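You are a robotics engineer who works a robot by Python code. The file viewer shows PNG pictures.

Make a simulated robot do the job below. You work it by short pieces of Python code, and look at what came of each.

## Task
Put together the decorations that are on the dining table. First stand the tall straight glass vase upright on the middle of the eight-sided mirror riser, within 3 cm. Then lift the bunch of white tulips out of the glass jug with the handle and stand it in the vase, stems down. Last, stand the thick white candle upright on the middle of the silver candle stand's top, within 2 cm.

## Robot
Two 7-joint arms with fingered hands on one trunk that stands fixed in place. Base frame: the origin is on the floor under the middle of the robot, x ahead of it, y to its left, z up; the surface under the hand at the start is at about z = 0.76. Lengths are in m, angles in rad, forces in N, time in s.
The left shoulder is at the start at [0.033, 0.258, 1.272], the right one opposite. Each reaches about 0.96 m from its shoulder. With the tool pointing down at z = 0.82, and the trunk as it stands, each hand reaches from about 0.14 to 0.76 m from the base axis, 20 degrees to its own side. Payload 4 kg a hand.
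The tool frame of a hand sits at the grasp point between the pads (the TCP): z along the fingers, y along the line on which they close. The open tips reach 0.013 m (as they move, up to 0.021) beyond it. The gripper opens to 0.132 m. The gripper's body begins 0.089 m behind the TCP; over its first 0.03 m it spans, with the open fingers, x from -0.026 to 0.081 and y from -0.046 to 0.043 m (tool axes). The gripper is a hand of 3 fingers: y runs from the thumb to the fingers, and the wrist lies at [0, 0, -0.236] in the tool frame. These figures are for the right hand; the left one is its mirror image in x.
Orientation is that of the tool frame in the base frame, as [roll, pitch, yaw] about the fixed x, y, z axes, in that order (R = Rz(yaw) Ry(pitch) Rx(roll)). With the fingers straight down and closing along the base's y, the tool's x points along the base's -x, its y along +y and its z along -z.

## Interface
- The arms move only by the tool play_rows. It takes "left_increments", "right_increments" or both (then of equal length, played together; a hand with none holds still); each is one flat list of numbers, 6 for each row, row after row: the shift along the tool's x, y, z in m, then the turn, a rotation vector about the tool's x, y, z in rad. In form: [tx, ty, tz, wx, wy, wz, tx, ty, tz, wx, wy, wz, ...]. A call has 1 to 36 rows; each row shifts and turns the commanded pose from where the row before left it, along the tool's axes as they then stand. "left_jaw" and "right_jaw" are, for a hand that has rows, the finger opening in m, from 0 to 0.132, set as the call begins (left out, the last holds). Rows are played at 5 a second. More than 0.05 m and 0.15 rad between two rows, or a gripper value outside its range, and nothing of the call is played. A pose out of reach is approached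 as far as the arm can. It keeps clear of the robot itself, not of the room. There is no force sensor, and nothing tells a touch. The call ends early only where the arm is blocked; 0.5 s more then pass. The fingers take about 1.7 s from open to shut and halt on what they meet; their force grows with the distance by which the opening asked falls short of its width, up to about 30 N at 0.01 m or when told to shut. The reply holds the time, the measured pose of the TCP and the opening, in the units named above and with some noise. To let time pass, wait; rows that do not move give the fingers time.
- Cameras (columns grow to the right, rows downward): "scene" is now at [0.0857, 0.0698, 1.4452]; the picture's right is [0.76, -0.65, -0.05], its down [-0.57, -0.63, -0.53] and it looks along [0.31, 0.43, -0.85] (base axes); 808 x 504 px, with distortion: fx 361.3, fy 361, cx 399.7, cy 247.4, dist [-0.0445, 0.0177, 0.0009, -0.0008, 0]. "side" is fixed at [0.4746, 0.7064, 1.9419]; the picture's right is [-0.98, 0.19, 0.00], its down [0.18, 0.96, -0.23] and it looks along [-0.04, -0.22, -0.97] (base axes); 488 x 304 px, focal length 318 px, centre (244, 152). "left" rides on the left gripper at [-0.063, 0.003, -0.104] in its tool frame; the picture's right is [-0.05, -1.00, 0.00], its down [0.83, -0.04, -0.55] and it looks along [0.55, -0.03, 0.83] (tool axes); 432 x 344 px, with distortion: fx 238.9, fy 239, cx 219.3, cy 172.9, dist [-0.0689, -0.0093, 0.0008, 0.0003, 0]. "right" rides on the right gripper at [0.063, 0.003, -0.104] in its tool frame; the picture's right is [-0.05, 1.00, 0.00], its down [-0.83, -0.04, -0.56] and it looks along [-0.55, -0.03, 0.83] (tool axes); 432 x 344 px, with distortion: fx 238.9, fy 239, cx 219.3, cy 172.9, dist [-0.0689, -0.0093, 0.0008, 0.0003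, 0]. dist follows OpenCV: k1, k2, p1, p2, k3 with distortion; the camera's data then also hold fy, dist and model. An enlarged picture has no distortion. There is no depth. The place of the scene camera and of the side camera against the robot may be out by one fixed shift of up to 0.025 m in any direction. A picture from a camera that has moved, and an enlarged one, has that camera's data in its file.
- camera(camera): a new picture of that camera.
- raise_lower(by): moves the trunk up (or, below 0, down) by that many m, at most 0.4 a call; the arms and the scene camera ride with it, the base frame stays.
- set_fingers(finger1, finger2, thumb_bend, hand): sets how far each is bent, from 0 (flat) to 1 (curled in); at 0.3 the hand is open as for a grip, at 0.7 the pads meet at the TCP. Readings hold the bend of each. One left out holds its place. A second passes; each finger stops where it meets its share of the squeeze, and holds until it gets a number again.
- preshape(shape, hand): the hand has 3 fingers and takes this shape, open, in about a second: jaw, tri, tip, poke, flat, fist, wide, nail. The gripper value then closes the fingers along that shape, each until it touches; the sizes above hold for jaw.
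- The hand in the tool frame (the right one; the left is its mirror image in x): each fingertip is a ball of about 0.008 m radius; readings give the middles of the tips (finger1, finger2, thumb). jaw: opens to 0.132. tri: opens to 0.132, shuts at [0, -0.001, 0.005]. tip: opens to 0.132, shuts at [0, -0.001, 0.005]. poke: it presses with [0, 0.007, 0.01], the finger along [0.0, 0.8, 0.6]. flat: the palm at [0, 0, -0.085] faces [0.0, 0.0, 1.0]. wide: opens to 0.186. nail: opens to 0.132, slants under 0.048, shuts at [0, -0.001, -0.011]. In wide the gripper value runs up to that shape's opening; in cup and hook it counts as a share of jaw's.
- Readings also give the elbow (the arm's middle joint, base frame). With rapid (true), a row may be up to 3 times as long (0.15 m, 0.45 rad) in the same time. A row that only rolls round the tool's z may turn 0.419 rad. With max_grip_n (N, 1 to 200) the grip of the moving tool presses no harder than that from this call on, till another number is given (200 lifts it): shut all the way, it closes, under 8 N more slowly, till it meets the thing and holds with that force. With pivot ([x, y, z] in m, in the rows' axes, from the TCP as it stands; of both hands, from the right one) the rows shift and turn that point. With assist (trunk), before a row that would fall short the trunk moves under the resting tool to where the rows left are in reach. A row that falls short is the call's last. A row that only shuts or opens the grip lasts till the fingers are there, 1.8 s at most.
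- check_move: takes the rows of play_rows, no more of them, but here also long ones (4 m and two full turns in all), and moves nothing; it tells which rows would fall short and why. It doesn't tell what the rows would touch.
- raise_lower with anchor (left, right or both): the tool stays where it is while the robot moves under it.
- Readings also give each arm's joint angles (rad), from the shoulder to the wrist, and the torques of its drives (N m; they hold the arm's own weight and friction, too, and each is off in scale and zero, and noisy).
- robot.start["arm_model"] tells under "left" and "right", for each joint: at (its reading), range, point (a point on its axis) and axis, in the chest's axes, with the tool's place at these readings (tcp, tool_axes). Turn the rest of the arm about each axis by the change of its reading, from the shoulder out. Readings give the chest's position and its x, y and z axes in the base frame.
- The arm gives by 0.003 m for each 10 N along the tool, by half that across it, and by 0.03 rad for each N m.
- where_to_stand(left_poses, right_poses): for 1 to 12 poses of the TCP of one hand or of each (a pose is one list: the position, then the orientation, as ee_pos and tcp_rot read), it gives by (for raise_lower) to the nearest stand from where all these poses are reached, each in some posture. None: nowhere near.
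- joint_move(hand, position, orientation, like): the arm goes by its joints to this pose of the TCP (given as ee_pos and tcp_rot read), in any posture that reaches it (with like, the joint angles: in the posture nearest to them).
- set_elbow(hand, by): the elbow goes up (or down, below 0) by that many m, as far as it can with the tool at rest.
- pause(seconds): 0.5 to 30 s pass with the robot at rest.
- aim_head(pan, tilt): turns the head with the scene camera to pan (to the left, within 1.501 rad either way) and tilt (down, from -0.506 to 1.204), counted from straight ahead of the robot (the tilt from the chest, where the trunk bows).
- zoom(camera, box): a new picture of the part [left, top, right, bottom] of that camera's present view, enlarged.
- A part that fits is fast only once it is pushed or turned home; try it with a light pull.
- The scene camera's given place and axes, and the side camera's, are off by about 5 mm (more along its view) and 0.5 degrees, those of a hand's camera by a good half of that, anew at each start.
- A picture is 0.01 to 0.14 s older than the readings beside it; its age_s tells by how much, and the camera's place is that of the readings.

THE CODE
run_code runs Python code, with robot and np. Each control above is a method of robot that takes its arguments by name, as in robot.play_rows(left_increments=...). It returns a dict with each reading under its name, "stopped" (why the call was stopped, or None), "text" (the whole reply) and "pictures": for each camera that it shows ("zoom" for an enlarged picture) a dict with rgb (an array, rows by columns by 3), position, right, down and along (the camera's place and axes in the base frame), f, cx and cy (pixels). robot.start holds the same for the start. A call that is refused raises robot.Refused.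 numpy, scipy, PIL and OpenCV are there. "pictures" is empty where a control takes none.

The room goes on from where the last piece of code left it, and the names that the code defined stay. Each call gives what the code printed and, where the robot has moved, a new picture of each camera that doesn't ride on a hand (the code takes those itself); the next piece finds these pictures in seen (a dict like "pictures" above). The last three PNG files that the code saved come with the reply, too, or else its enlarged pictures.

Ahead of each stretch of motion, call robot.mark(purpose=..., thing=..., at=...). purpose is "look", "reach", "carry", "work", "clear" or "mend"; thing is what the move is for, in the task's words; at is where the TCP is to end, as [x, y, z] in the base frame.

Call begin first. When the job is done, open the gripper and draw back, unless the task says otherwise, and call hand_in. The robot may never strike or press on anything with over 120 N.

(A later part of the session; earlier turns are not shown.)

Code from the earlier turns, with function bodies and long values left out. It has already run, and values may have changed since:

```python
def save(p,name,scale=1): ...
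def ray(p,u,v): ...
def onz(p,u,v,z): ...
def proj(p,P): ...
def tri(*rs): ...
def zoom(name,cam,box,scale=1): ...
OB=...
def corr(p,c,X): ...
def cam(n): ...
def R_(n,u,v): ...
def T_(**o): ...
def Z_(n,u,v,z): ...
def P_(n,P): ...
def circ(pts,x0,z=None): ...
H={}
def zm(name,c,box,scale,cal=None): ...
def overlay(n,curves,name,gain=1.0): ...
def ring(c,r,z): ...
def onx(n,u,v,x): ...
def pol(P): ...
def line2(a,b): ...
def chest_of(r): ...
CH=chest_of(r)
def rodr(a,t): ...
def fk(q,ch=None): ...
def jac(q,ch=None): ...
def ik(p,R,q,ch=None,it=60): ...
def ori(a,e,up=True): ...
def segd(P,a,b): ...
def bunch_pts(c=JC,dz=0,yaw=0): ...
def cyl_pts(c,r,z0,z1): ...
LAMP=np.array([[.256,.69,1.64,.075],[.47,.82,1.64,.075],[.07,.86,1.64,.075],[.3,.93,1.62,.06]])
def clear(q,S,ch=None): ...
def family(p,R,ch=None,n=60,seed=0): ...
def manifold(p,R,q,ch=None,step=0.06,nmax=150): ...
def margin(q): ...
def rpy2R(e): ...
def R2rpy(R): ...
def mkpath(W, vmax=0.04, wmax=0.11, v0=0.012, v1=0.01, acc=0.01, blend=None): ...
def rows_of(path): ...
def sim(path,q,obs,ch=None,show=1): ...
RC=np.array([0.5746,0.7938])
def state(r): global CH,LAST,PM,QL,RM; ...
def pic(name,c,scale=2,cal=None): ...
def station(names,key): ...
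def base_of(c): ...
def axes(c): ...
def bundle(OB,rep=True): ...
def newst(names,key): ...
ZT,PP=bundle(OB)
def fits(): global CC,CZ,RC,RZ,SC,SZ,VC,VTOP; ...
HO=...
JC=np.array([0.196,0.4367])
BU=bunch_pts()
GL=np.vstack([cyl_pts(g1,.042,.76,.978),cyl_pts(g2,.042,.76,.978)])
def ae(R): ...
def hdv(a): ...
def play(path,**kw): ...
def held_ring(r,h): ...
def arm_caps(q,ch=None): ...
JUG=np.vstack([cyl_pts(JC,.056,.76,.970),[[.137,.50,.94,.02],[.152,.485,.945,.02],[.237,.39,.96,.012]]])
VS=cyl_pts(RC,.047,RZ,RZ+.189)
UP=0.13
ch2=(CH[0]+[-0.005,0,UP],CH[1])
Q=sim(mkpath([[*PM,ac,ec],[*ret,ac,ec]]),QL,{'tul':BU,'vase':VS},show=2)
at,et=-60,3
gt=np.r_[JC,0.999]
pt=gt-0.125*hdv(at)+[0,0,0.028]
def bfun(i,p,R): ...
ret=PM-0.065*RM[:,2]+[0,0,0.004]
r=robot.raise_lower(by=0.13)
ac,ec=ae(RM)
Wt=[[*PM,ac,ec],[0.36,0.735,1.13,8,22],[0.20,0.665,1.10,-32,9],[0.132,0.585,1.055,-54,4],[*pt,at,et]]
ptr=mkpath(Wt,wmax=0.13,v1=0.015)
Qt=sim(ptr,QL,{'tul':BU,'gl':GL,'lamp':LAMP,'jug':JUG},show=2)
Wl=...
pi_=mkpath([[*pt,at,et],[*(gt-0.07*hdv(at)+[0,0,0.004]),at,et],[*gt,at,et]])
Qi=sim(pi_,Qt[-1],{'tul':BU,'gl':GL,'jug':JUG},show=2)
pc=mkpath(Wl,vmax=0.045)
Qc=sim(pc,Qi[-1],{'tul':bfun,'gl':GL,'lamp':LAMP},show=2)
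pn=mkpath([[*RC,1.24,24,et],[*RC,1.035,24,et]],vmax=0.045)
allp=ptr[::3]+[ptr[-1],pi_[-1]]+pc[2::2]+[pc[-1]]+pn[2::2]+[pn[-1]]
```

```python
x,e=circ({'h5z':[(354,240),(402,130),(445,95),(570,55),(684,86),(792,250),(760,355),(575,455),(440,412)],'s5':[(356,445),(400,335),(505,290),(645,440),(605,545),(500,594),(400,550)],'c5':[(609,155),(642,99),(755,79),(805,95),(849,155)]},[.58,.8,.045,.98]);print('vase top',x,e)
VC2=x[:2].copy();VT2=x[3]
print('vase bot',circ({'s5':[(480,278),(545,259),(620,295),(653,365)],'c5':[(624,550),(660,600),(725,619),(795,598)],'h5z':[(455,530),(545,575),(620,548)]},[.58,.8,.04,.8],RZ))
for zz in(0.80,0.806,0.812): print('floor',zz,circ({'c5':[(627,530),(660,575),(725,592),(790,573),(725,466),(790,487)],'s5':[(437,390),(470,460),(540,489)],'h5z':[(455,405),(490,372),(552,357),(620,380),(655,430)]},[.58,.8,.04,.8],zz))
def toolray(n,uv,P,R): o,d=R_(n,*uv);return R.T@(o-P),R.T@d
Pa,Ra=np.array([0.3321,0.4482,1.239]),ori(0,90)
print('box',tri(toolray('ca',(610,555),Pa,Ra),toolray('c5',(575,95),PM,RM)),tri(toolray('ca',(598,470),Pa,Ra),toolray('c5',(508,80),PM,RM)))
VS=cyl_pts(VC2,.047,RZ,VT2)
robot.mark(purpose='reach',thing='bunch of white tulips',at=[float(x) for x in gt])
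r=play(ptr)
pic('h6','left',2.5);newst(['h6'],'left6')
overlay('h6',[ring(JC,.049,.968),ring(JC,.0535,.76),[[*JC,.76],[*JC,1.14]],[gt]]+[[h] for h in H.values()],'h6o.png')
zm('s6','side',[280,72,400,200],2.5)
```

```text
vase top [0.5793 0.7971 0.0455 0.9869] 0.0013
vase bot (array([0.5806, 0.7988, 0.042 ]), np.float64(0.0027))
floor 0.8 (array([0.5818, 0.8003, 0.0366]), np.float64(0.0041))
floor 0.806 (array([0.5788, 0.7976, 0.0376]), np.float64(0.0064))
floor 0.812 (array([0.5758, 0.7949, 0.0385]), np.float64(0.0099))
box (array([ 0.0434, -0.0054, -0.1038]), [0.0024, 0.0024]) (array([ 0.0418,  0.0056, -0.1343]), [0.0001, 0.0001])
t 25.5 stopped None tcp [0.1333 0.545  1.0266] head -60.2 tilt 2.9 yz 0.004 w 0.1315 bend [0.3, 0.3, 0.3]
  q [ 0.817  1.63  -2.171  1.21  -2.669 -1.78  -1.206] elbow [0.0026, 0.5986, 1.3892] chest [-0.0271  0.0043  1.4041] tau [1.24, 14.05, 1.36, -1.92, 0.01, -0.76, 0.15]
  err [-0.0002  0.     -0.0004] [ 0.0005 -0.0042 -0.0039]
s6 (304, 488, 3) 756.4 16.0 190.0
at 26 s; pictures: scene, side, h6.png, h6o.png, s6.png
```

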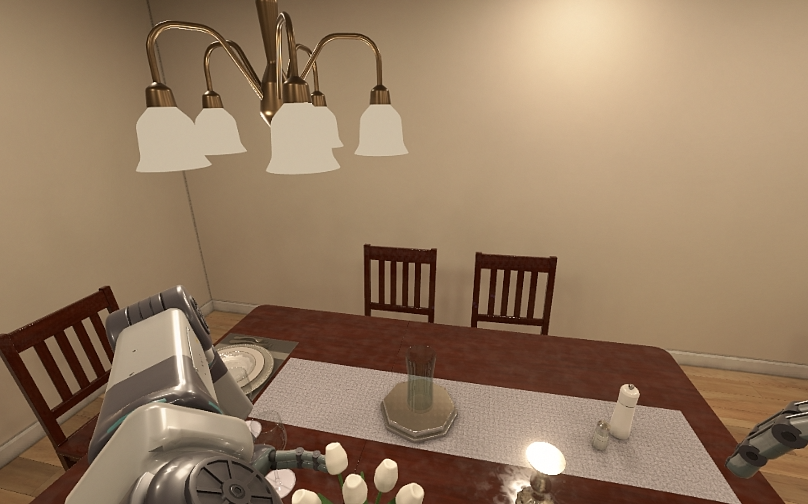

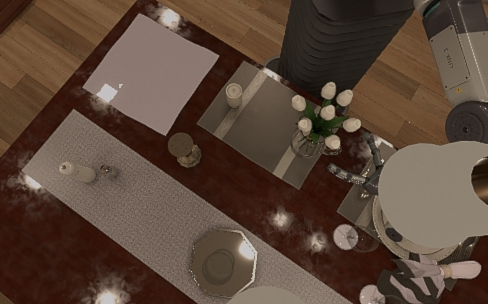

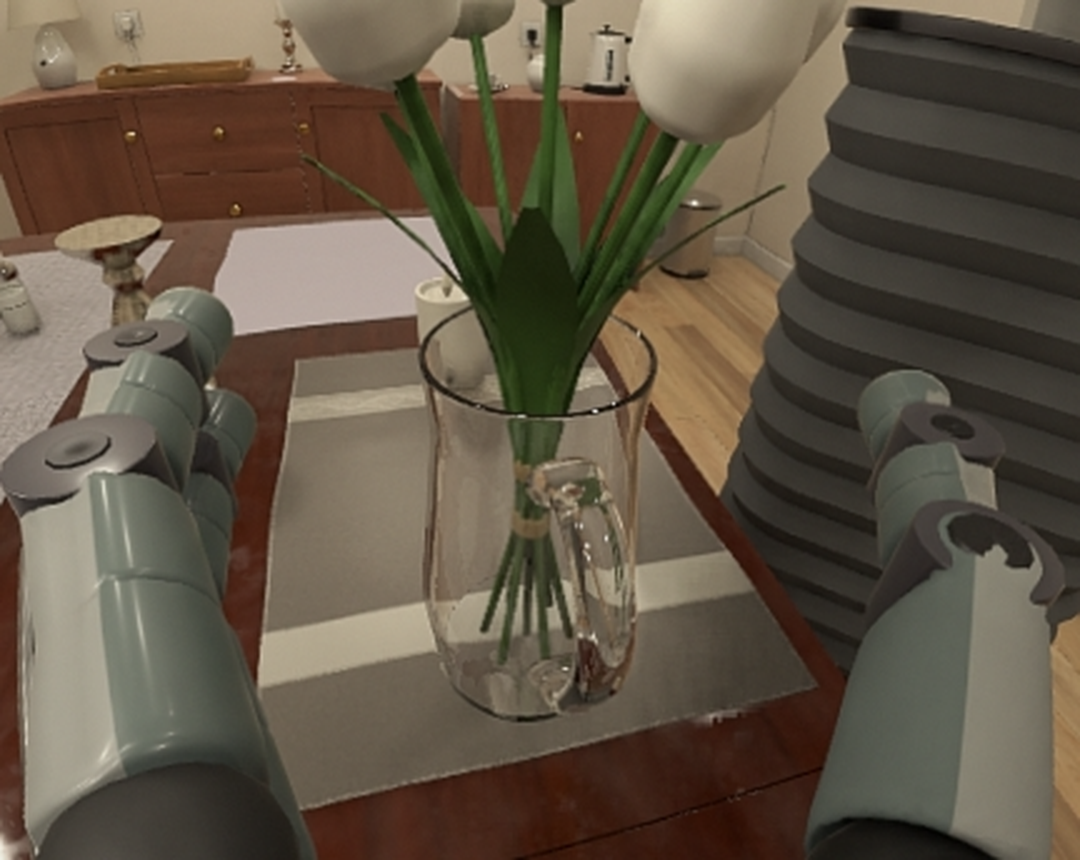

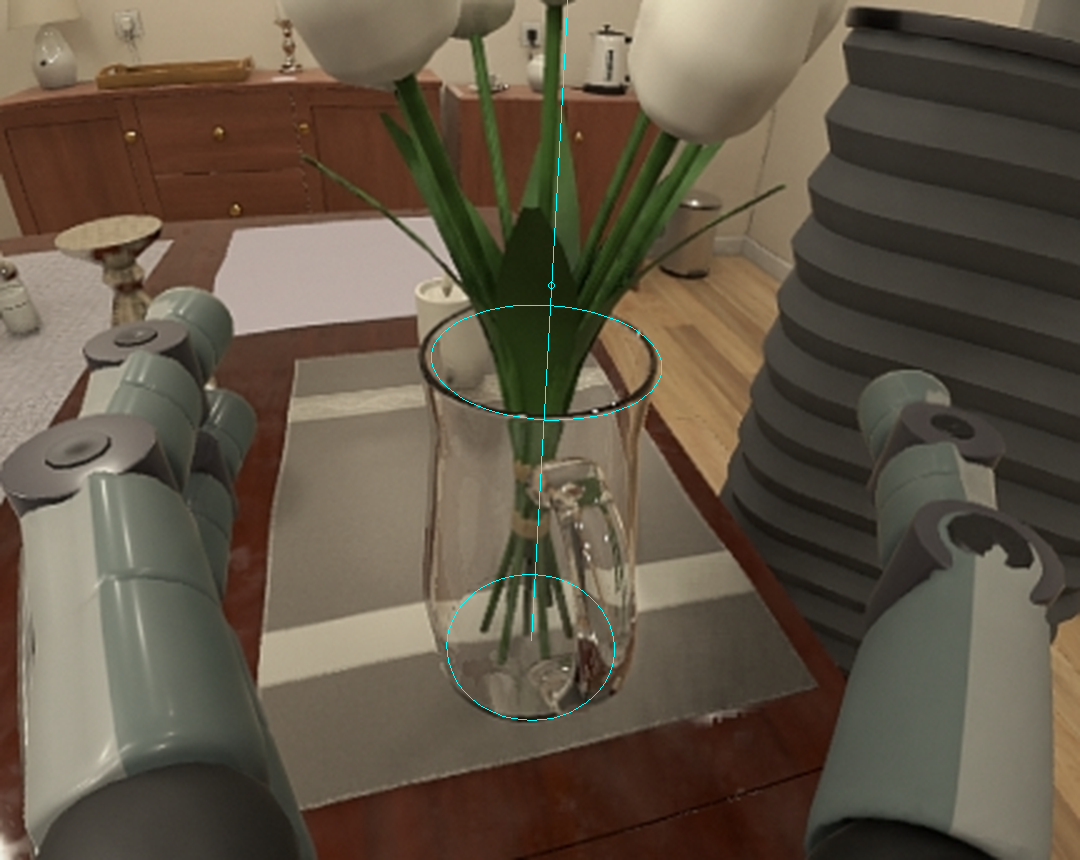

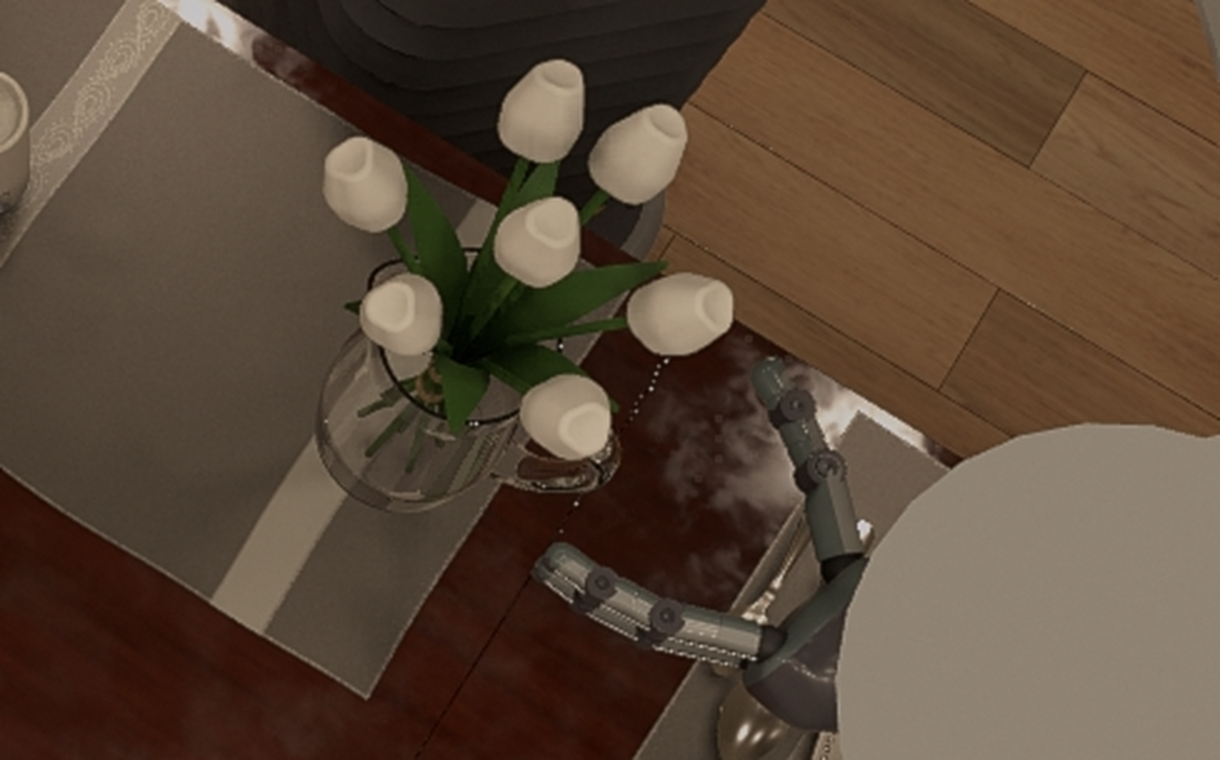

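```python
zm('h6a','left',[110,0,320,175],2.5,'left6')
zm('h6b','left',[150,150,280,300],2.5,'left6')
```

```text
h6a (343, 432, 3) 437.5 224.9 339.1
h6b (343, 432, 3) 533.3 226.0 51.4
at 26 s; pictures: h6a.png, h6b.png
```

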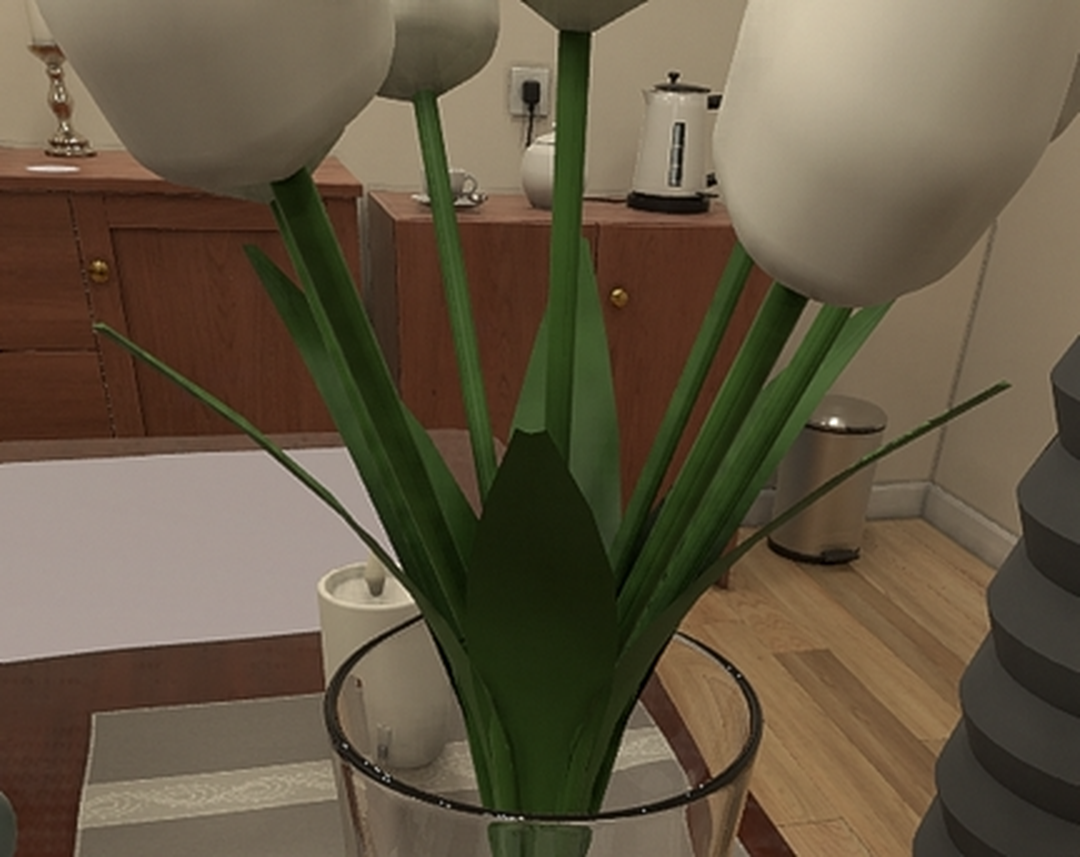

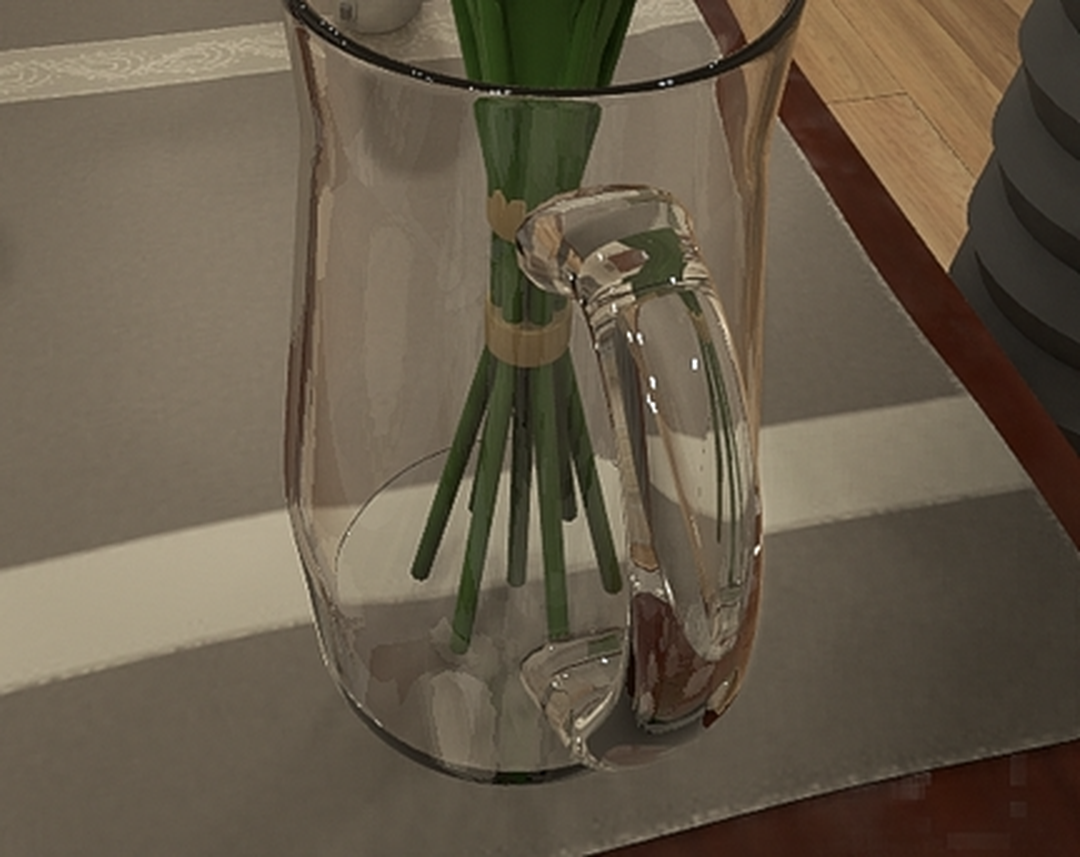

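```python
OB['matC'][1]['h6']=(301,809);OB['matA'][1]['h6a']=(91,713);OB['lfr'][1]['h6a']=(85,786);OB['lfl'][1]['h6a']=(80,830)
OB['leafB']=(0,{'cj':(528,290),'lj3':(171,657),'st':(720,550),'h6a':(530,432)})
OB['leafF']=(0,{'lj3':(133,272),'st':(500,581),'h6a':(96,327)})
OB['leafD']=(0,{'st':(788,357),'h6a':(1008,384)})
OB['stem1']=(0,{'lj2':(478,247),'h6b':(420,575),'st':(385,612)})
OB['stem2']=(0,{'lj2':(411,339),'h6b':(459,648),'st':(440,634)})
OB['stem0']=(0,{'lj2':(524,347),'h6b':(516,581),'cj2':(748,660)})
OB['stem3']=(0,{'lj2':(591,260),'cj2':(843,645),'st':(375,557)})
OB['stem4']=(0,{'lj2':(633,360),'cj2':(797,719),'h6b':(569,516)})
OB['seam2'][1]['h5z']=(188,142);OB['seam2'][1]['c5']=(498,289);OB['seam'][1]['c5']=(306,825)
for i,uv in {0:(592,775),1:(803,640),2:(829,412),3:(701,230),5:(290,297),6:(226,513),7:(345,719)}.items():
    d=[np.linalg.norm(P_('h5z',PP['ris%d'%j])[0]-uv) for j in range(8)];j=int(np.argmin(d));OB['ris%d'%j][1]['h5z']=uv
for j,uv in {0:(682,767),1:(906,717),2:(995,567),3:(915,409),4:(740,342),5:(551,376),6:(438,509),7:(483,668)}.items(): OB['ris%d'%j][1]['c5']=uv
ZT,PP=bundle(OB);fits()
print('rim',circ({'h6a':[(330,710),(345,752),(440,804),(560,818),(680,798),(757,730),(720,662),(365,650)],'cj2':[(490,428),(560,432),(620,420)],'sj':[(358,388),(400,428),(460,457),(530,467),(600,445),(690,310)],'lj3':[(330,190),(400,112),(500,68)]},[.2,.44,.05,.97]))
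x,e=circ({'h5z':[(354,240),(402,130),(445,95),(570,55),(684,86),(792,250),(760,355),(575,455),(440,412)],'s5':[(356,445),(400,335),(505,290),(645,440),(605,545),(500,594),(400,550)],'c5':[(609,155),(642,99),(755,79),(805,95),(849,155)]},[.58,.8,.045,.98]);print('vase top',x,e);VC2=x[:2].copy();VT2=x[3]
for uv in[(620,186),(660,290)]:
    o,d=R_('h6b',*uv)
    print([pol(o+d*t) for t in np.arange(0.18,0.26,0.015)])
# bunch outline against height, from the near-axis plane
for uv in[(490,810),(603,810),(455,690),(650,680),(415,595),(700,590),(365,545),(760,535)]:
    o,d=R_('h6a',*uv);t=(np.r_[JC,0]-o)@hdv(-60)/(d@hdv(-60));P=o+t*d;print(uv,'lat %.4f z %.3f'%((P-np.r_[JC,0])@hdv(30),P[2]))
```

```text
matA [0.5931 0.2749 0.7605] {'cc': 0.5, 'ss': 0.1, 'sc': 0.1, 'right': 3.2, 'h6a': 1.0}
matB [0.3592 0.0434 0.7618] {'lc': 0.9, 'sc': 0.7, 'scene': 2.3, 'right': 1.6}
lfr [0.5367 0.3293 0.7606] {'cc': 0.1, 'ss': 0.8, 'rc': 0.2, 'h6a': 0.6}
lfl [0.5083 0.3575 0.7601] {'cc': 0.5, 'ss': 0.6, 'rc': 0.3, 'h6a': 0.6}
lnr [0.3021 0.0962 0.7605] {'lc': 0.3, 'sc': 0.8}
matC [0.2557 0.602  0.7596] {'lj': 2.1, 'side': 3.0, 'h1v': 0.9, 'h6': 19.3}
m2 [0.1399 0.7073 0.761 ] {'lj': 0.2, 'sv': 0.2, 'lv': 0.4, 'h1v': 0.9, 'ct': 0.6}
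seam [0.3878 0.7969 0.7604] {'lv': 0.4, 'sv': 0.2, 'sr': 0.3, 'h1r': 0.3, 'ct': 0.9, 'c5': 0.8}
rc0 [0.103  1.0838 0.7605] {'lv': 0.3, 'cj': 0.4, 'ct': 0.4}
p1 [0.7197 0.2986 0.7597] {'cs': 0.2, 'right': 6.7, 'ss': 0.6}
p2 [1.0205 0.0352 0.7606] {'scene': 0.6, 'right': 1.2, 'side': 1.0}
p3 [ 0.756  -0.2612  0.7604] {'scene': 2.0, 'right': 0.7, 'side': 3.4}
p4 [0.4549 0.0018 0.7606] {'scene': 0.3, 'right': 1.1, 'sc': 0.3}
r1 [1.0636 0.1237 0.7606] {'scene': 1.2, 'right': 0.5, 'side': 3.5}
r2 [1.2709 0.3363 0.7607] {'scene': 3.4, 'right': 1.9, 'side': 3.7}
flame [0.4286 0.2096 0.8847] {'lc': 0.2, 'rc': 0.1, 'sc': 0.3, 'cc': 0.1}
stspot [0.6702 0.3931 0.928 ] {'cs': 0.3, 'ss': 0.5}
stspot2 [0.6243 0.4123 0.9273] {'cs': 0.2, 'ss': 0.3}
leafB [0.1619 0.5075 1.0538] {'cj': 0.9, 'lj3': 1.2, 'st': 2.6, 'h6a': 0.4}
seam2 [0.6019 1.0096 0.7606] {'h1r': 0.3, 'cr': 0.4, 'h5z': 0.3, 'c5': 0.3}
ris0 [0.5043 0.7156 0.7942] {'cr': 0.7, 'sr': 0.9, 'h1r': 0.7, 'ct': 0.5, 'h5z': 1.7, 'c5': 0.6}
ris1 [0.5859 0.688  0.7949] {'cr': 0.5, 'sr': 3.4, 'h1r': 1.3, 'ct': 0.9, 'h5z': 2.0, 'c5': 0.7}
ris2 [0.6629 0.7262 0.7941] {'cr': 0.5, 'sr': 1.3, 'h1r': 0.3, 'h5z': 0.8, 'c5': 0.5}
ris3 [0.6907 0.8092 0.7947] {'cr': 0.4, 'sr': 0.8, 'h1r': 0.8, 'h5z': 1.9, 'c5': 1.4}
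ris4 [0.654  0.887  0.7928] {'cr': 0.4, 'sr': 1.1, 'h1r': 0.6, 'c5': 0.3}
ris5 [0.5706 0.9135 0.7947] {'cr': 0.4, 'sr': 0.7, 'h1r': 0.5, 'h5z': 1.0, 'c5': 0.8}
ris6 [0.493  0.8756 0.7932] {'cr': 0.5, 'sr': 0.7, 'h1r': 0.2, 'h5z': 0.5, 'c5': 0.6}
ris7 [0.4658 0.794  0.7941] {'cr': 0.4, 'sr': 1.1, 'h1r': 0.6, 'ct': 2.2, 'h5z': 1.1, 'c5': 0.5}
leafF [0.2414 0.5079 1.0554] {'lj3': 0.3, 'st': 2.2, 'h6a': 0.2}
leafD [0.1149 0.442  1.0548] {'st': 1.4, 'h6a': 0.2}
stem1 [0.2221 0.4501 0.7666] {'lj2': 0.1, 'h6b': 0.1, 'st': 0.6}
stem2 [0.1994 0.4655 0.7697] {'lj2': 0.3, 'h6b': 0.4, 'st': 0.4}
stem0 [0.1978 0.4375 0.766 ] {'lj2': 0.1, 'h6b': 0.3, 'cj2': 0.4}
stem3 [0.2206 0.4223 0.7666] {'lj2': 0.3, 'cj2': 0.5, 'st': 0.4}
stem4 [0.1963 0.4108 0.7674] {'lj2': 0.4, 'cj2': 0.6, 'h6b': 0.5}
zt 0.7605168979427159 {'scene': (array([ 0.0009, -0.0009, -0.011 ]), array([ 0.0008, -0.008 ,  0.0076])), 'side': (array([-0.0012, -0.0011, -0.002 ]), array([0.0002, 0.0006, 0.0022])), 'left': (array([-0.0024, -0.001 , -0.0001]), array([-0.0046,  0.0033,  0.0022])), 'right': (array([-0.0022,  0.0003, -0.0008]), array([-0.0007, -0.0023, -0.0007]))} {'scene': array([ 0.0051, -0.0177,  0.0086]), 'side': array([ 0.0093, -0.0114,  0.0086]), 'left': array([0., 0., 0.]), 'right': array([0., 0., 0.])}
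vase top [0.2977 0.7372 0.0455 0.948 ] 0.0029
vase bot (array([0.2971, 0.737 , 0.0427]), np.float64(0.0019))
riser [0.5784 0.8011 0.7941]
stand [0.6417 0.3953 0.0419 0.9278] 0.0009
candle [0.4289 0.2096 0.0298 0.8592] 0.0006
jug rim (array([0.1971, 0.4372, 0.049 , 0.9689]), np.float64(0.0019))
tie (array([0.1968, 0.4369, 0.8608]), [0.0001, 0.0001]) centre head (array([0.1978, 0.4376, 1.1429]), [0.0013, 0.0013])
rim (array([0.1978, 0.4365, 0.0494, 0.9704]), np.float64(0.0014))
vase top [0.5816 0.7971 0.0458 0.9838] 0.0009
['r 0.086 ang 126 z 0.983', 'r 0.075 ang 127 z 0.973', 'r 0.064 ang 130 z 0.964', 'r 0.053 ang 133 z 0.954', 'r 0.042 ang 138 z 0.945', 'r 0.031 ang 147 z 0.935']
['r 0.097 ang 129 z 0.973', 'r 0.086 ang 131 z 0.962', 'r 0.076 ang 133 z 0.952', 'r 0.066 ang 137 z 0.942', 'r 0.056 ang 142 z 0.931', 'r 0.047 ang 148 z 0.921']
(490, 810) lat 0.0145 z 0.939
(603, 810) lat -0.0138 z 0.940
(455, 690) lat 0.0228 z 0.972
(650, 680) lat -0.0222 z 0.977
(415, 595) lat 0.0312 z 0.995
(700, 590) lat -0.0310 z 0.999
(365, 545) lat 0.0415 z 1.006
(760, 535) lat -0.0422 z 1.012
at 26 s; pictures: none, as the robot has not moved
```

```python
del OB['matC'][1]['h6']
ZT,PP=bundle(OB,rep=False)
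print({k:PP[k] for k in('stem0','leafB','leafF','leafD')})
xr,e=circ({'h6a':[(330,710),(345,752),(440,804),(560,818),(680,798),(757,730),(720,662),(365,650)],'cj2':[(490,428),(560,432),(620,420)],'sj':[(358,388),(400,428),(460,457),(530,467),(600,445),(690,310)],'lj3':[(330,190),(400,112),(500,68)]},[.2,.44,.05,.97]);print('rim',xr,e)
for a,o in HO.items(): H[a]=T_(**o)[0]
JC=(PP['stem0'][:2]+H['E'][:2])/2;print(JC,H['E'])
for uv in[(490,810),(603,810),(415,595),(700,590),(574,35)]:
    o,d=R_('h6a',*uv);t=(np.r_[JC,0]-o)@hdv(-60)/(d@hdv(-60));P=o+t*d;print(uv,'lat %.4f z %.3f'%((P-np.r_[JC,0])@hdv(30),P[2]))
BU=bunch_pts()
gt=np.r_[JC,1.000]+0.002*hdv(at);ac,ec=ae(RM)
pi_=mkpath([[*PM,ac,ec],[*(gt-0.07*hdv(at)+[0,0,0.006]),at,et],[*gt,at,et]],vmax=0.022,v1=0.006,acc=0.006)
Qi=sim(pi_,QL,{'tul':BU,'gl':GL,'jug':JUG},show=3)
robot.mark(purpose='reach',thing='bunch of white tulips',at=[float(x) for x in gt])
r=play(pi_)
pic('h7','left',2.5);newst(['h7'],'left7')
overlay('h7',[ring(xr[:2],xr[2],xr[3]),[[*JC,.76],[*JC,1.06]],[gt]],'h7.png')
zm('s7','side',[280,72,400,180],2.5)
```

```text
{'stem0': array([0.1978, 0.4376, 0.7665]), 'leafB': array([0.1615, 0.5077, 1.0534]), 'leafF': array([0.2409, 0.508 , 1.055 ]), 'leafD': array([0.1148, 0.4424, 1.0544])}
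rim [0.1975 0.4368 0.0493 0.9703] 0.0014
[0.1976 0.4376] [0.1974 0.4376 1.1428]
(490, 810) lat 0.0125 z 0.938
(603, 810) lat -0.0158 z 0.940
(415, 595) lat 0.0292 z 0.995
(700, 590) lat -0.0329 z 0.999
(574, 35) lat -0.0004 z 1.095
0 [0.133 0.545 1.027] True [ 0.82  1.62 -2.17  1.19 -2.66 -1.78 -1.2 ] [0.   0.6  1.38] {'tul': (0.053, 'f1b'), 'gl': (0.04, 'wrist'), 'jug': (0.078, 'thb')}
3 [0.153 0.514 1.011] True [ 0.83  1.6  -2.16  1.27 -2.66 -1.69 -1.21] [0.01 0.6  1.38] {'tul': (0.05, 'f1b'), 'gl': (0.026, 'wrist'), 'jug': (0.058, 'thb')}
6 [0.181 0.467 1.002] True [ 0.86  1.6  -2.12  1.41 -2.68 -1.54 -1.22] [0.01 0.6  1.38] {'tul': (0.039, 'f1b'), 'gl': (0.039, 'wrist'), 'jug': (0.027, 'f2b')}
9 [0.196 0.44  1.   ] True [ 0.87  1.6  -2.11  1.48 -2.68 -1.46 -1.22] [0.01 0.6  1.38] {'tul': (0.01, 'cam'), 'gl': (0.057, 'wrist'), 'jug': (0.019, 'hand')}
10 [0.199 0.436 1.   ] True [ 0.87  1.6  -2.1   1.49 -2.68 -1.45 -1.22] [0.01 0.6  1.38] {'tul': (0.006, 'cam'), 'gl': (0.06, 'wrist'), 'jug': (0.017, 'hand')}
t 28.6 stopped None tcp [0.1988 0.4373 1.0011] head -60.2 tilt 3.0 yz 0.005 w 0.1315 bend [0.3, 0.3, 0.3]
  q [ 0.836  1.607 -2.065  1.497 -2.686 -1.449 -1.23 ] elbow [0.0126, 0.6002, 1.3842] chest [-0.0271  0.0039  1.4041] tau [2.27, 11.11, 2.31, 0.18, 0.45, -0.94, 0.09]
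  err [0.0002 0.0014 0.0011] [ 0.0025 -0.0039 -0.0029]
s7 (304, 488, 3) 896.5 -26.2 225.2
at 29 s; pictures: scene, side, h7.png, s7.png
```

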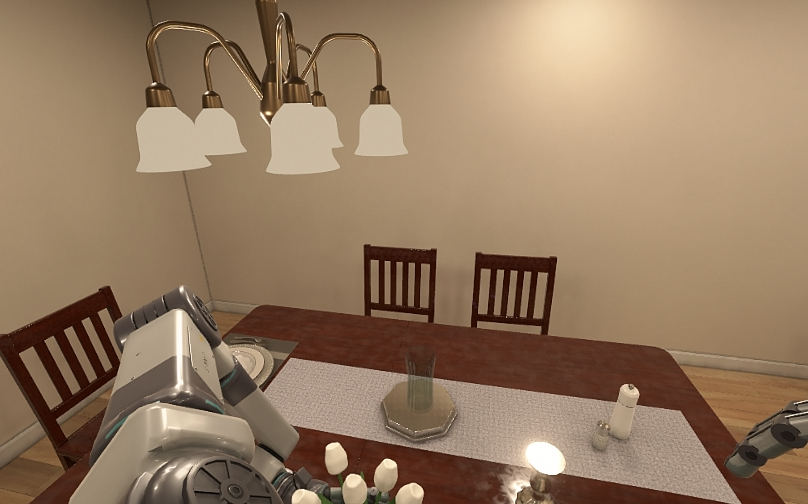

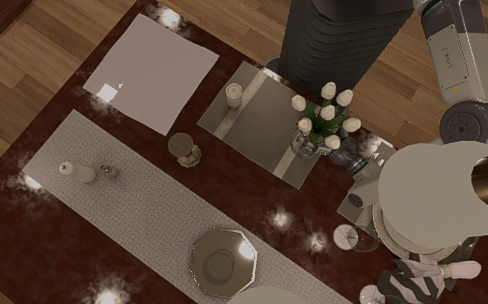

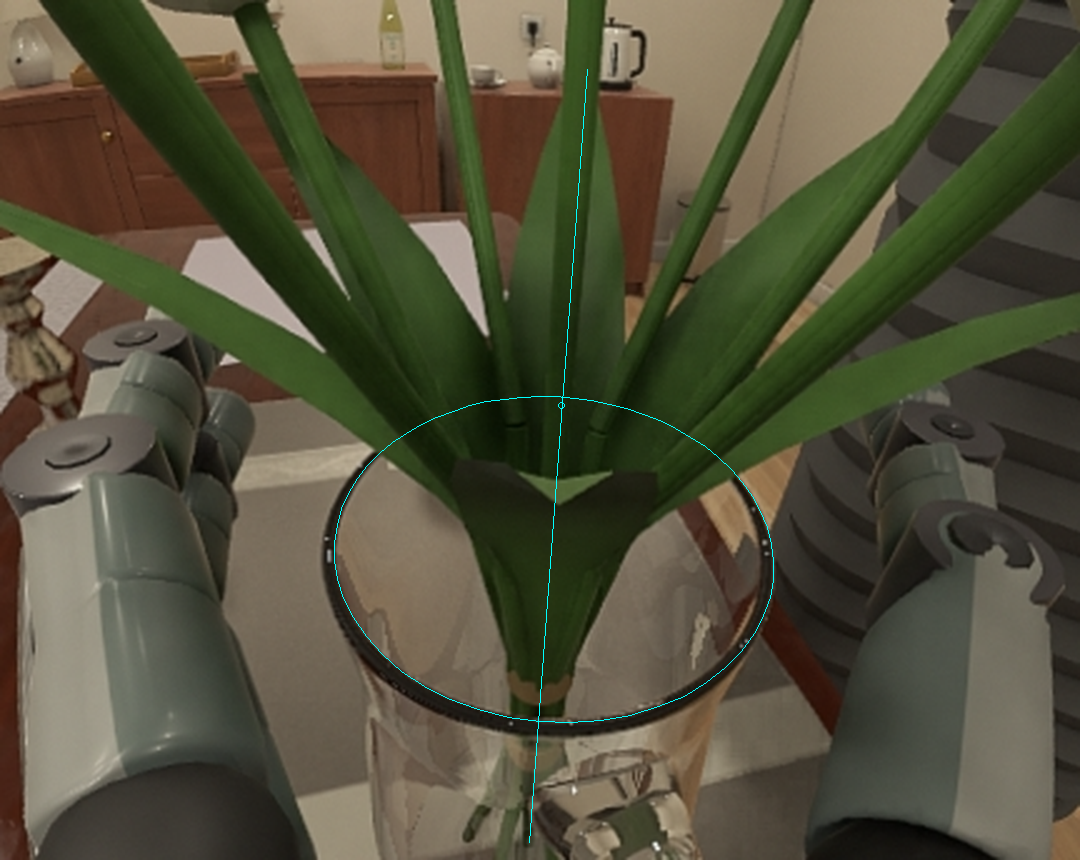

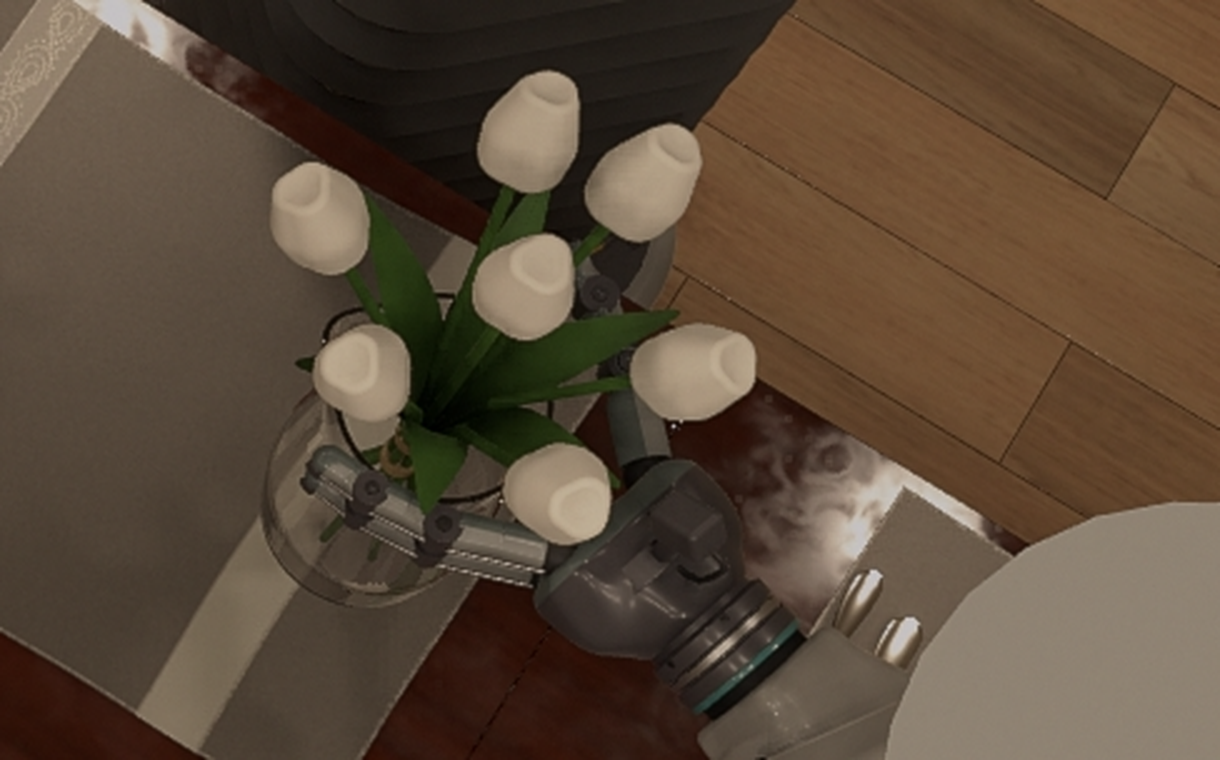

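```python
r=robot.play_rows(left_increments=[0]*6,left_jaw=0.0,max_grip_n=16);state(r);print(r['left_fingertips'])
pic('h8','left',2.5);newst(['h8'],'left8')
overlay('h8',[ring(xr[:2],xr[2],xr[3]),[[*JC,.76],[*JC,1.06]],[gt]],'h8.png')
zm('s8','side',[280,72,400,180],2.5)
overlay('s8',[[h] for h in H.values()]+[[PP[k]] for k in('stem1','stem2','stem3')],'s8.png')
```

```text
t 31.7 stopped None tcp [0.1988 0.4373 1.0009] head -60.2 tilt 3.0 yz 0.005 w 0.0678 bend [0.49, 0.54, 0.47]
  q [ 0.836  1.607 -2.065  1.497 -2.686 -1.449 -1.232] elbow [0.0126, 0.6002, 1.3842] chest [-0.027   0.004   1.4041] tau [2.67, 11.33, 2.33, 0.49, 0.4, -0.95, 0.08]
[[-0.0121, 0.042, 0.0049], [0.0121, 0.0339, 0.0048], [0.0012, -0.0471, 0.0039]]
s8 (304, 488, 3) 896.5 -26.2 225.2
at 32 s; pictures: scene, side, h8.png, s8.png
```

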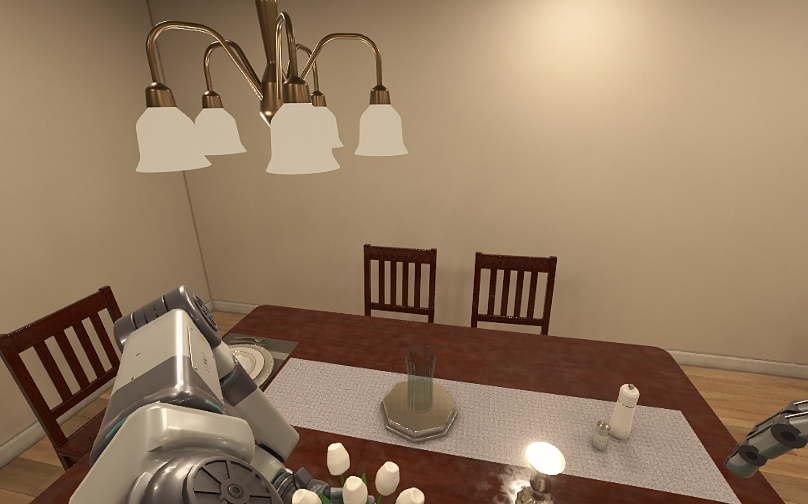

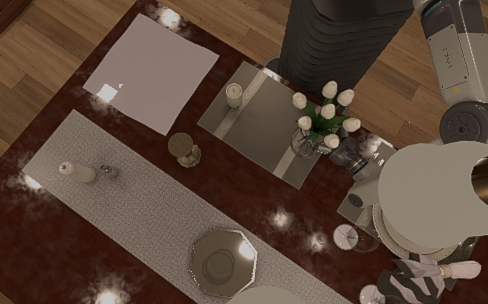

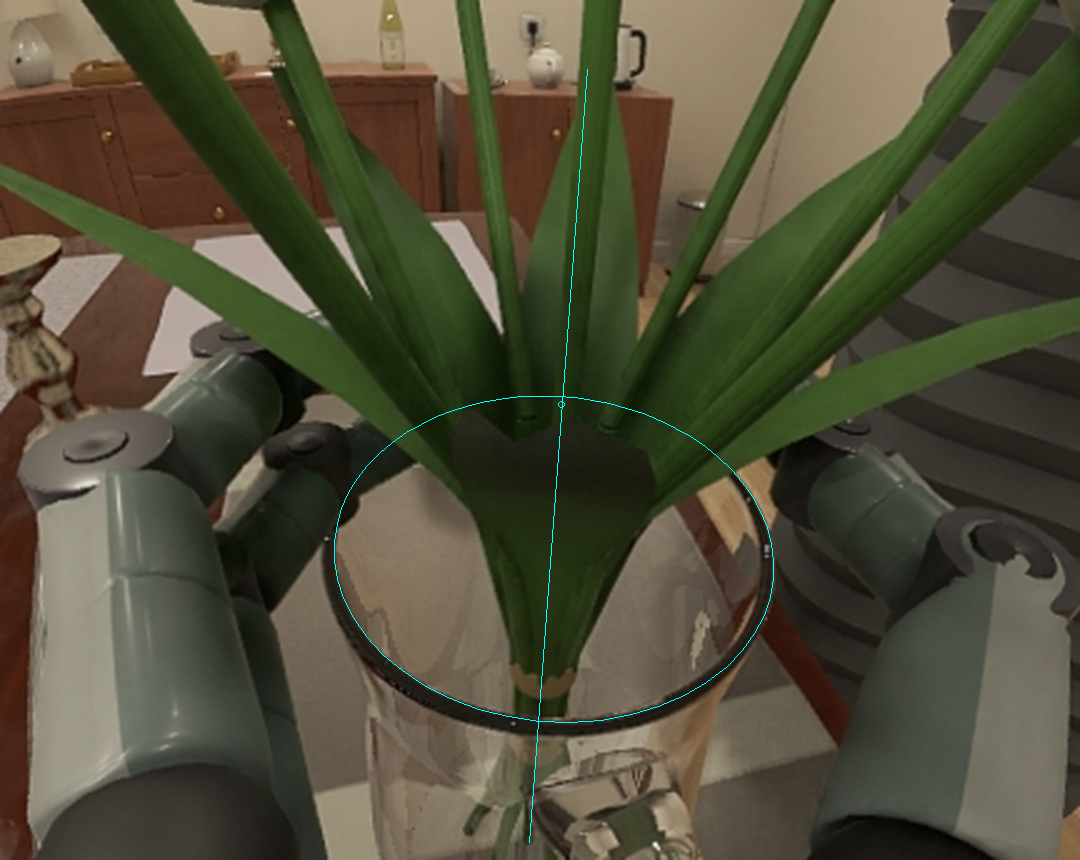

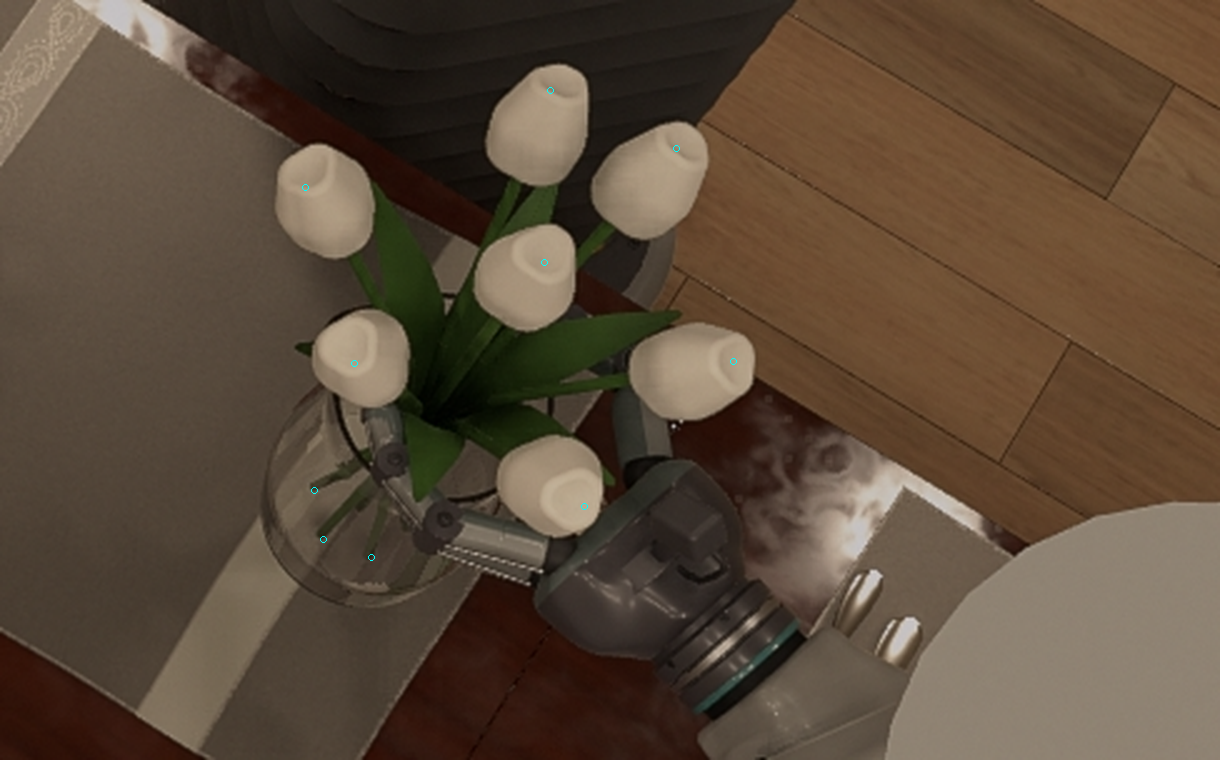

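```python
Pt0,Rt0=PM.copy(),RM.copy();at0,et0=ae(RM)
robot.mark(purpose='carry',thing='bunch of white tulips',at=[float(VC2[0]),float(VC2[1]),1.04])
pl1=mkpath([[*PM,at0,et0],[*(PM+[0,0,0.04]),at0+1,et0],[*(PM+[0,0,0.13]),at0+7,et0]],vmax=0.025,v0=0.006,v1=0.012,acc=0.006)
Ql=sim(pl1,QL,{'gl':GL},show=3)
c=robot.check_move(left_increments=rows_of(pl1))['text'];print(c);assert 'every row is in reach' in c
r=play(pl1);print(r['left_fingertips'])
pic('h9','left',2.5);newst(['h9'],'left9')
zm('s9','side',[280,50,400,180],2.5)
def moved(P): return PM+RM@(Rt0.T@(np.array(P)-Pt0))
overlay('s9',[[moved(h)] for h in H.values()]+[[moved(PP[k])] for k in('stem1','stem2','stem3')]+[ring(xr[:2],xr[2],xr[3])],'s9.png')
```

```text
0 [0.199 0.437 1.001] True [ 0.84  1.6  -2.06  1.49 -2.68 -1.45 -1.22] [0.01 0.6  1.38] {'gl': (0.059, 'wrist')}
3 [0.199 0.437 1.036] True [ 0.87  1.73 -2.01  1.61 -2.74 -1.4  -1.15] [-0.02  0.6   1.41] {'gl': (0.086, 'wrist')}
6 [0.199 0.437 1.098] True [ 0.87  1.94 -1.9   1.8  -2.78 -1.34 -1.04] [-0.07  0.59  1.46] {'gl': (0.143, 'wrist')}
9 [0.199 0.437 1.131] True [ 0.85  2.06 -1.85  1.9  -2.76 -1.31 -1.  ] [-0.1   0.57  1.48] {'gl': (0.175, 'wrist')}
every row is in reach
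left fingertips at the last pose, as now bent (base frame): [[0.235, 0.457, 1.142], [0.228, 0.453, 1.118], [0.163, 0.405, 1.13]]
t 33.9 stopped None tcp [0.1987 0.4361 1.1304] head -53.1 tilt 3.1 yz -0.005 w 0.0621 bend [0.51, 0.56, 0.49]
  q [ 0.728  2.026 -1.785  1.887 -2.705 -1.33  -1.061] elbow [-0.0738, 0.5773, 1.498] chest [-0.0269  0.0019  1.4058] tau [-0.56, 11.73, 4.36, 0.47, 0.71, -1.16, 0.14]
  err [-0.0001 -0.0012 -0.0005] [-0.0022  0.0045  0.0009]
[[-0.0116, 0.0398, 0.0057], [0.0117, 0.031, 0.0051], [0.0003, -0.0436, 0.0038]]
s9 (304, 488, 3) 744.8 19.5 238.5
at 34 s; pictures: scene, side, h9.png, s9.png
```

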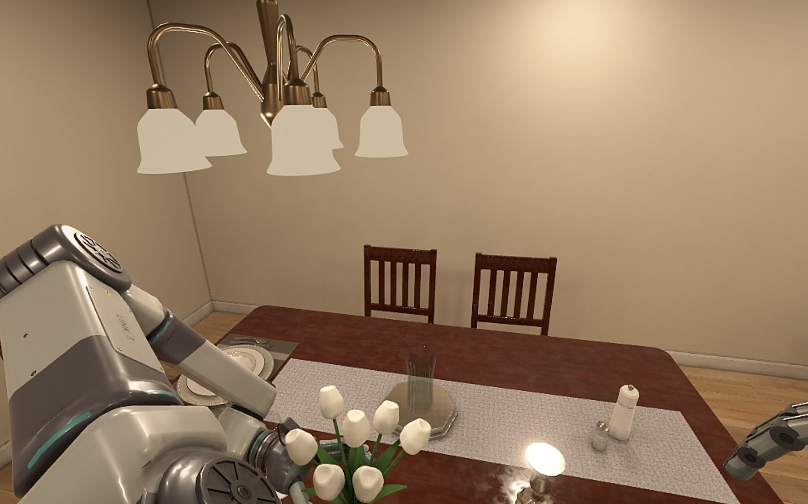

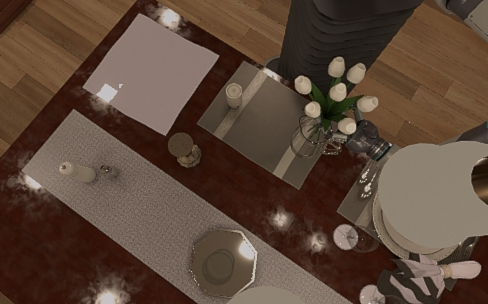

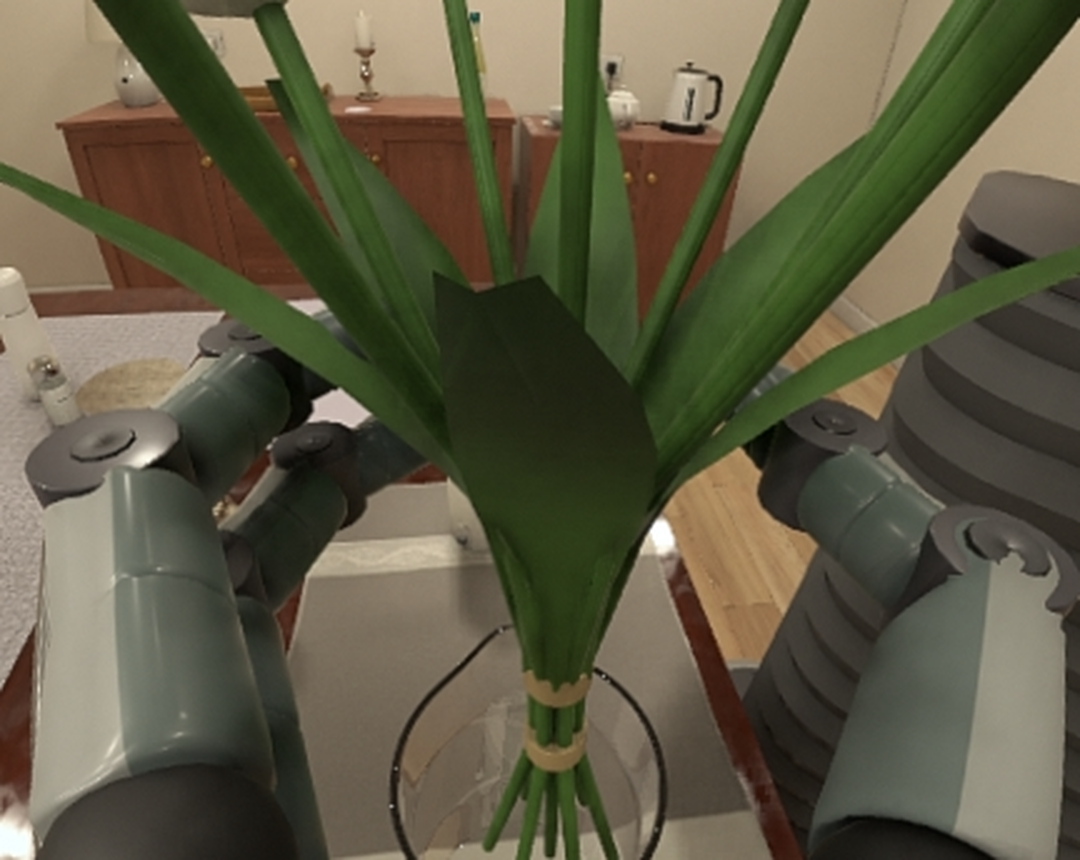

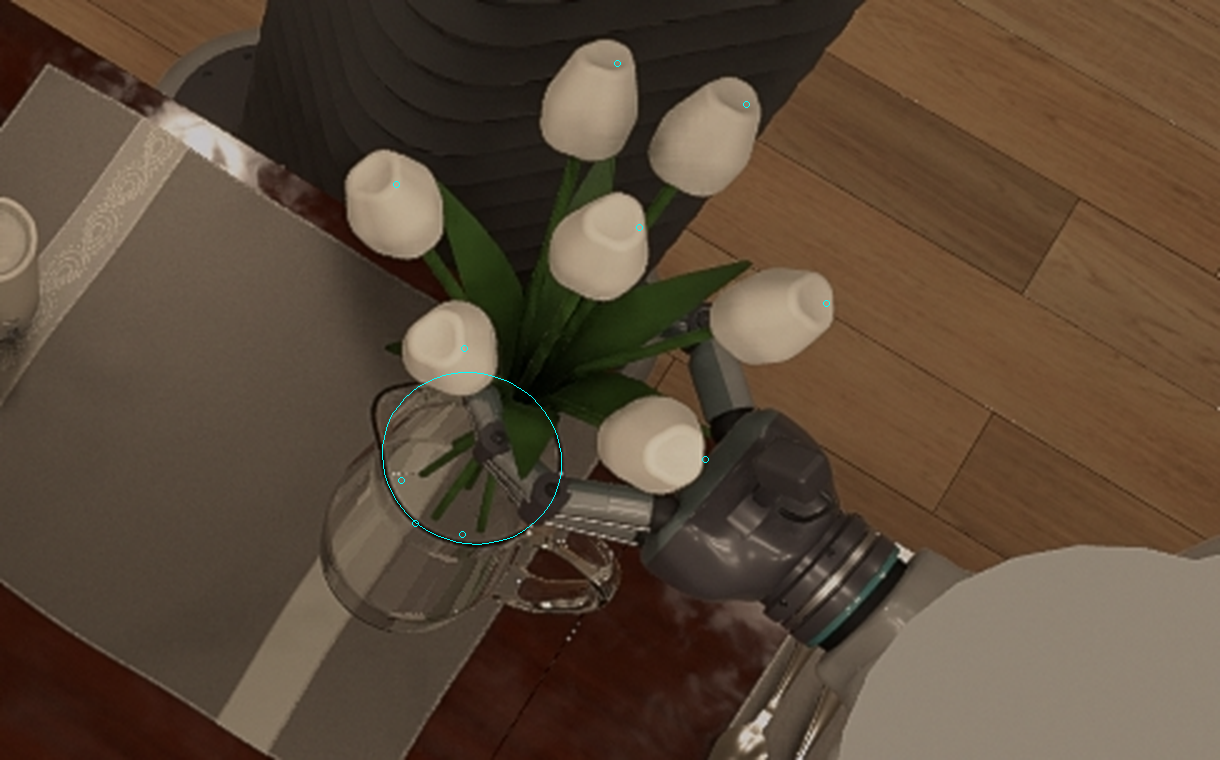

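```python
zm('c9','scene',[275,375,445,504],1.8);newst(['c9'],'scene9')
zm('h9z','left',[150,230,290,344],2.5,'left9')
r=robot.camera(camera='side');print(r['t'] if 't' in r else r['text'])
```

```text
c9 (507, 808, 3) 1372.2 557.2 -487.5
h9z (343, 432, 3) 669.6 214.0 -160.5
taken
at 34 s; pictures: c9.png, h9z.png
```

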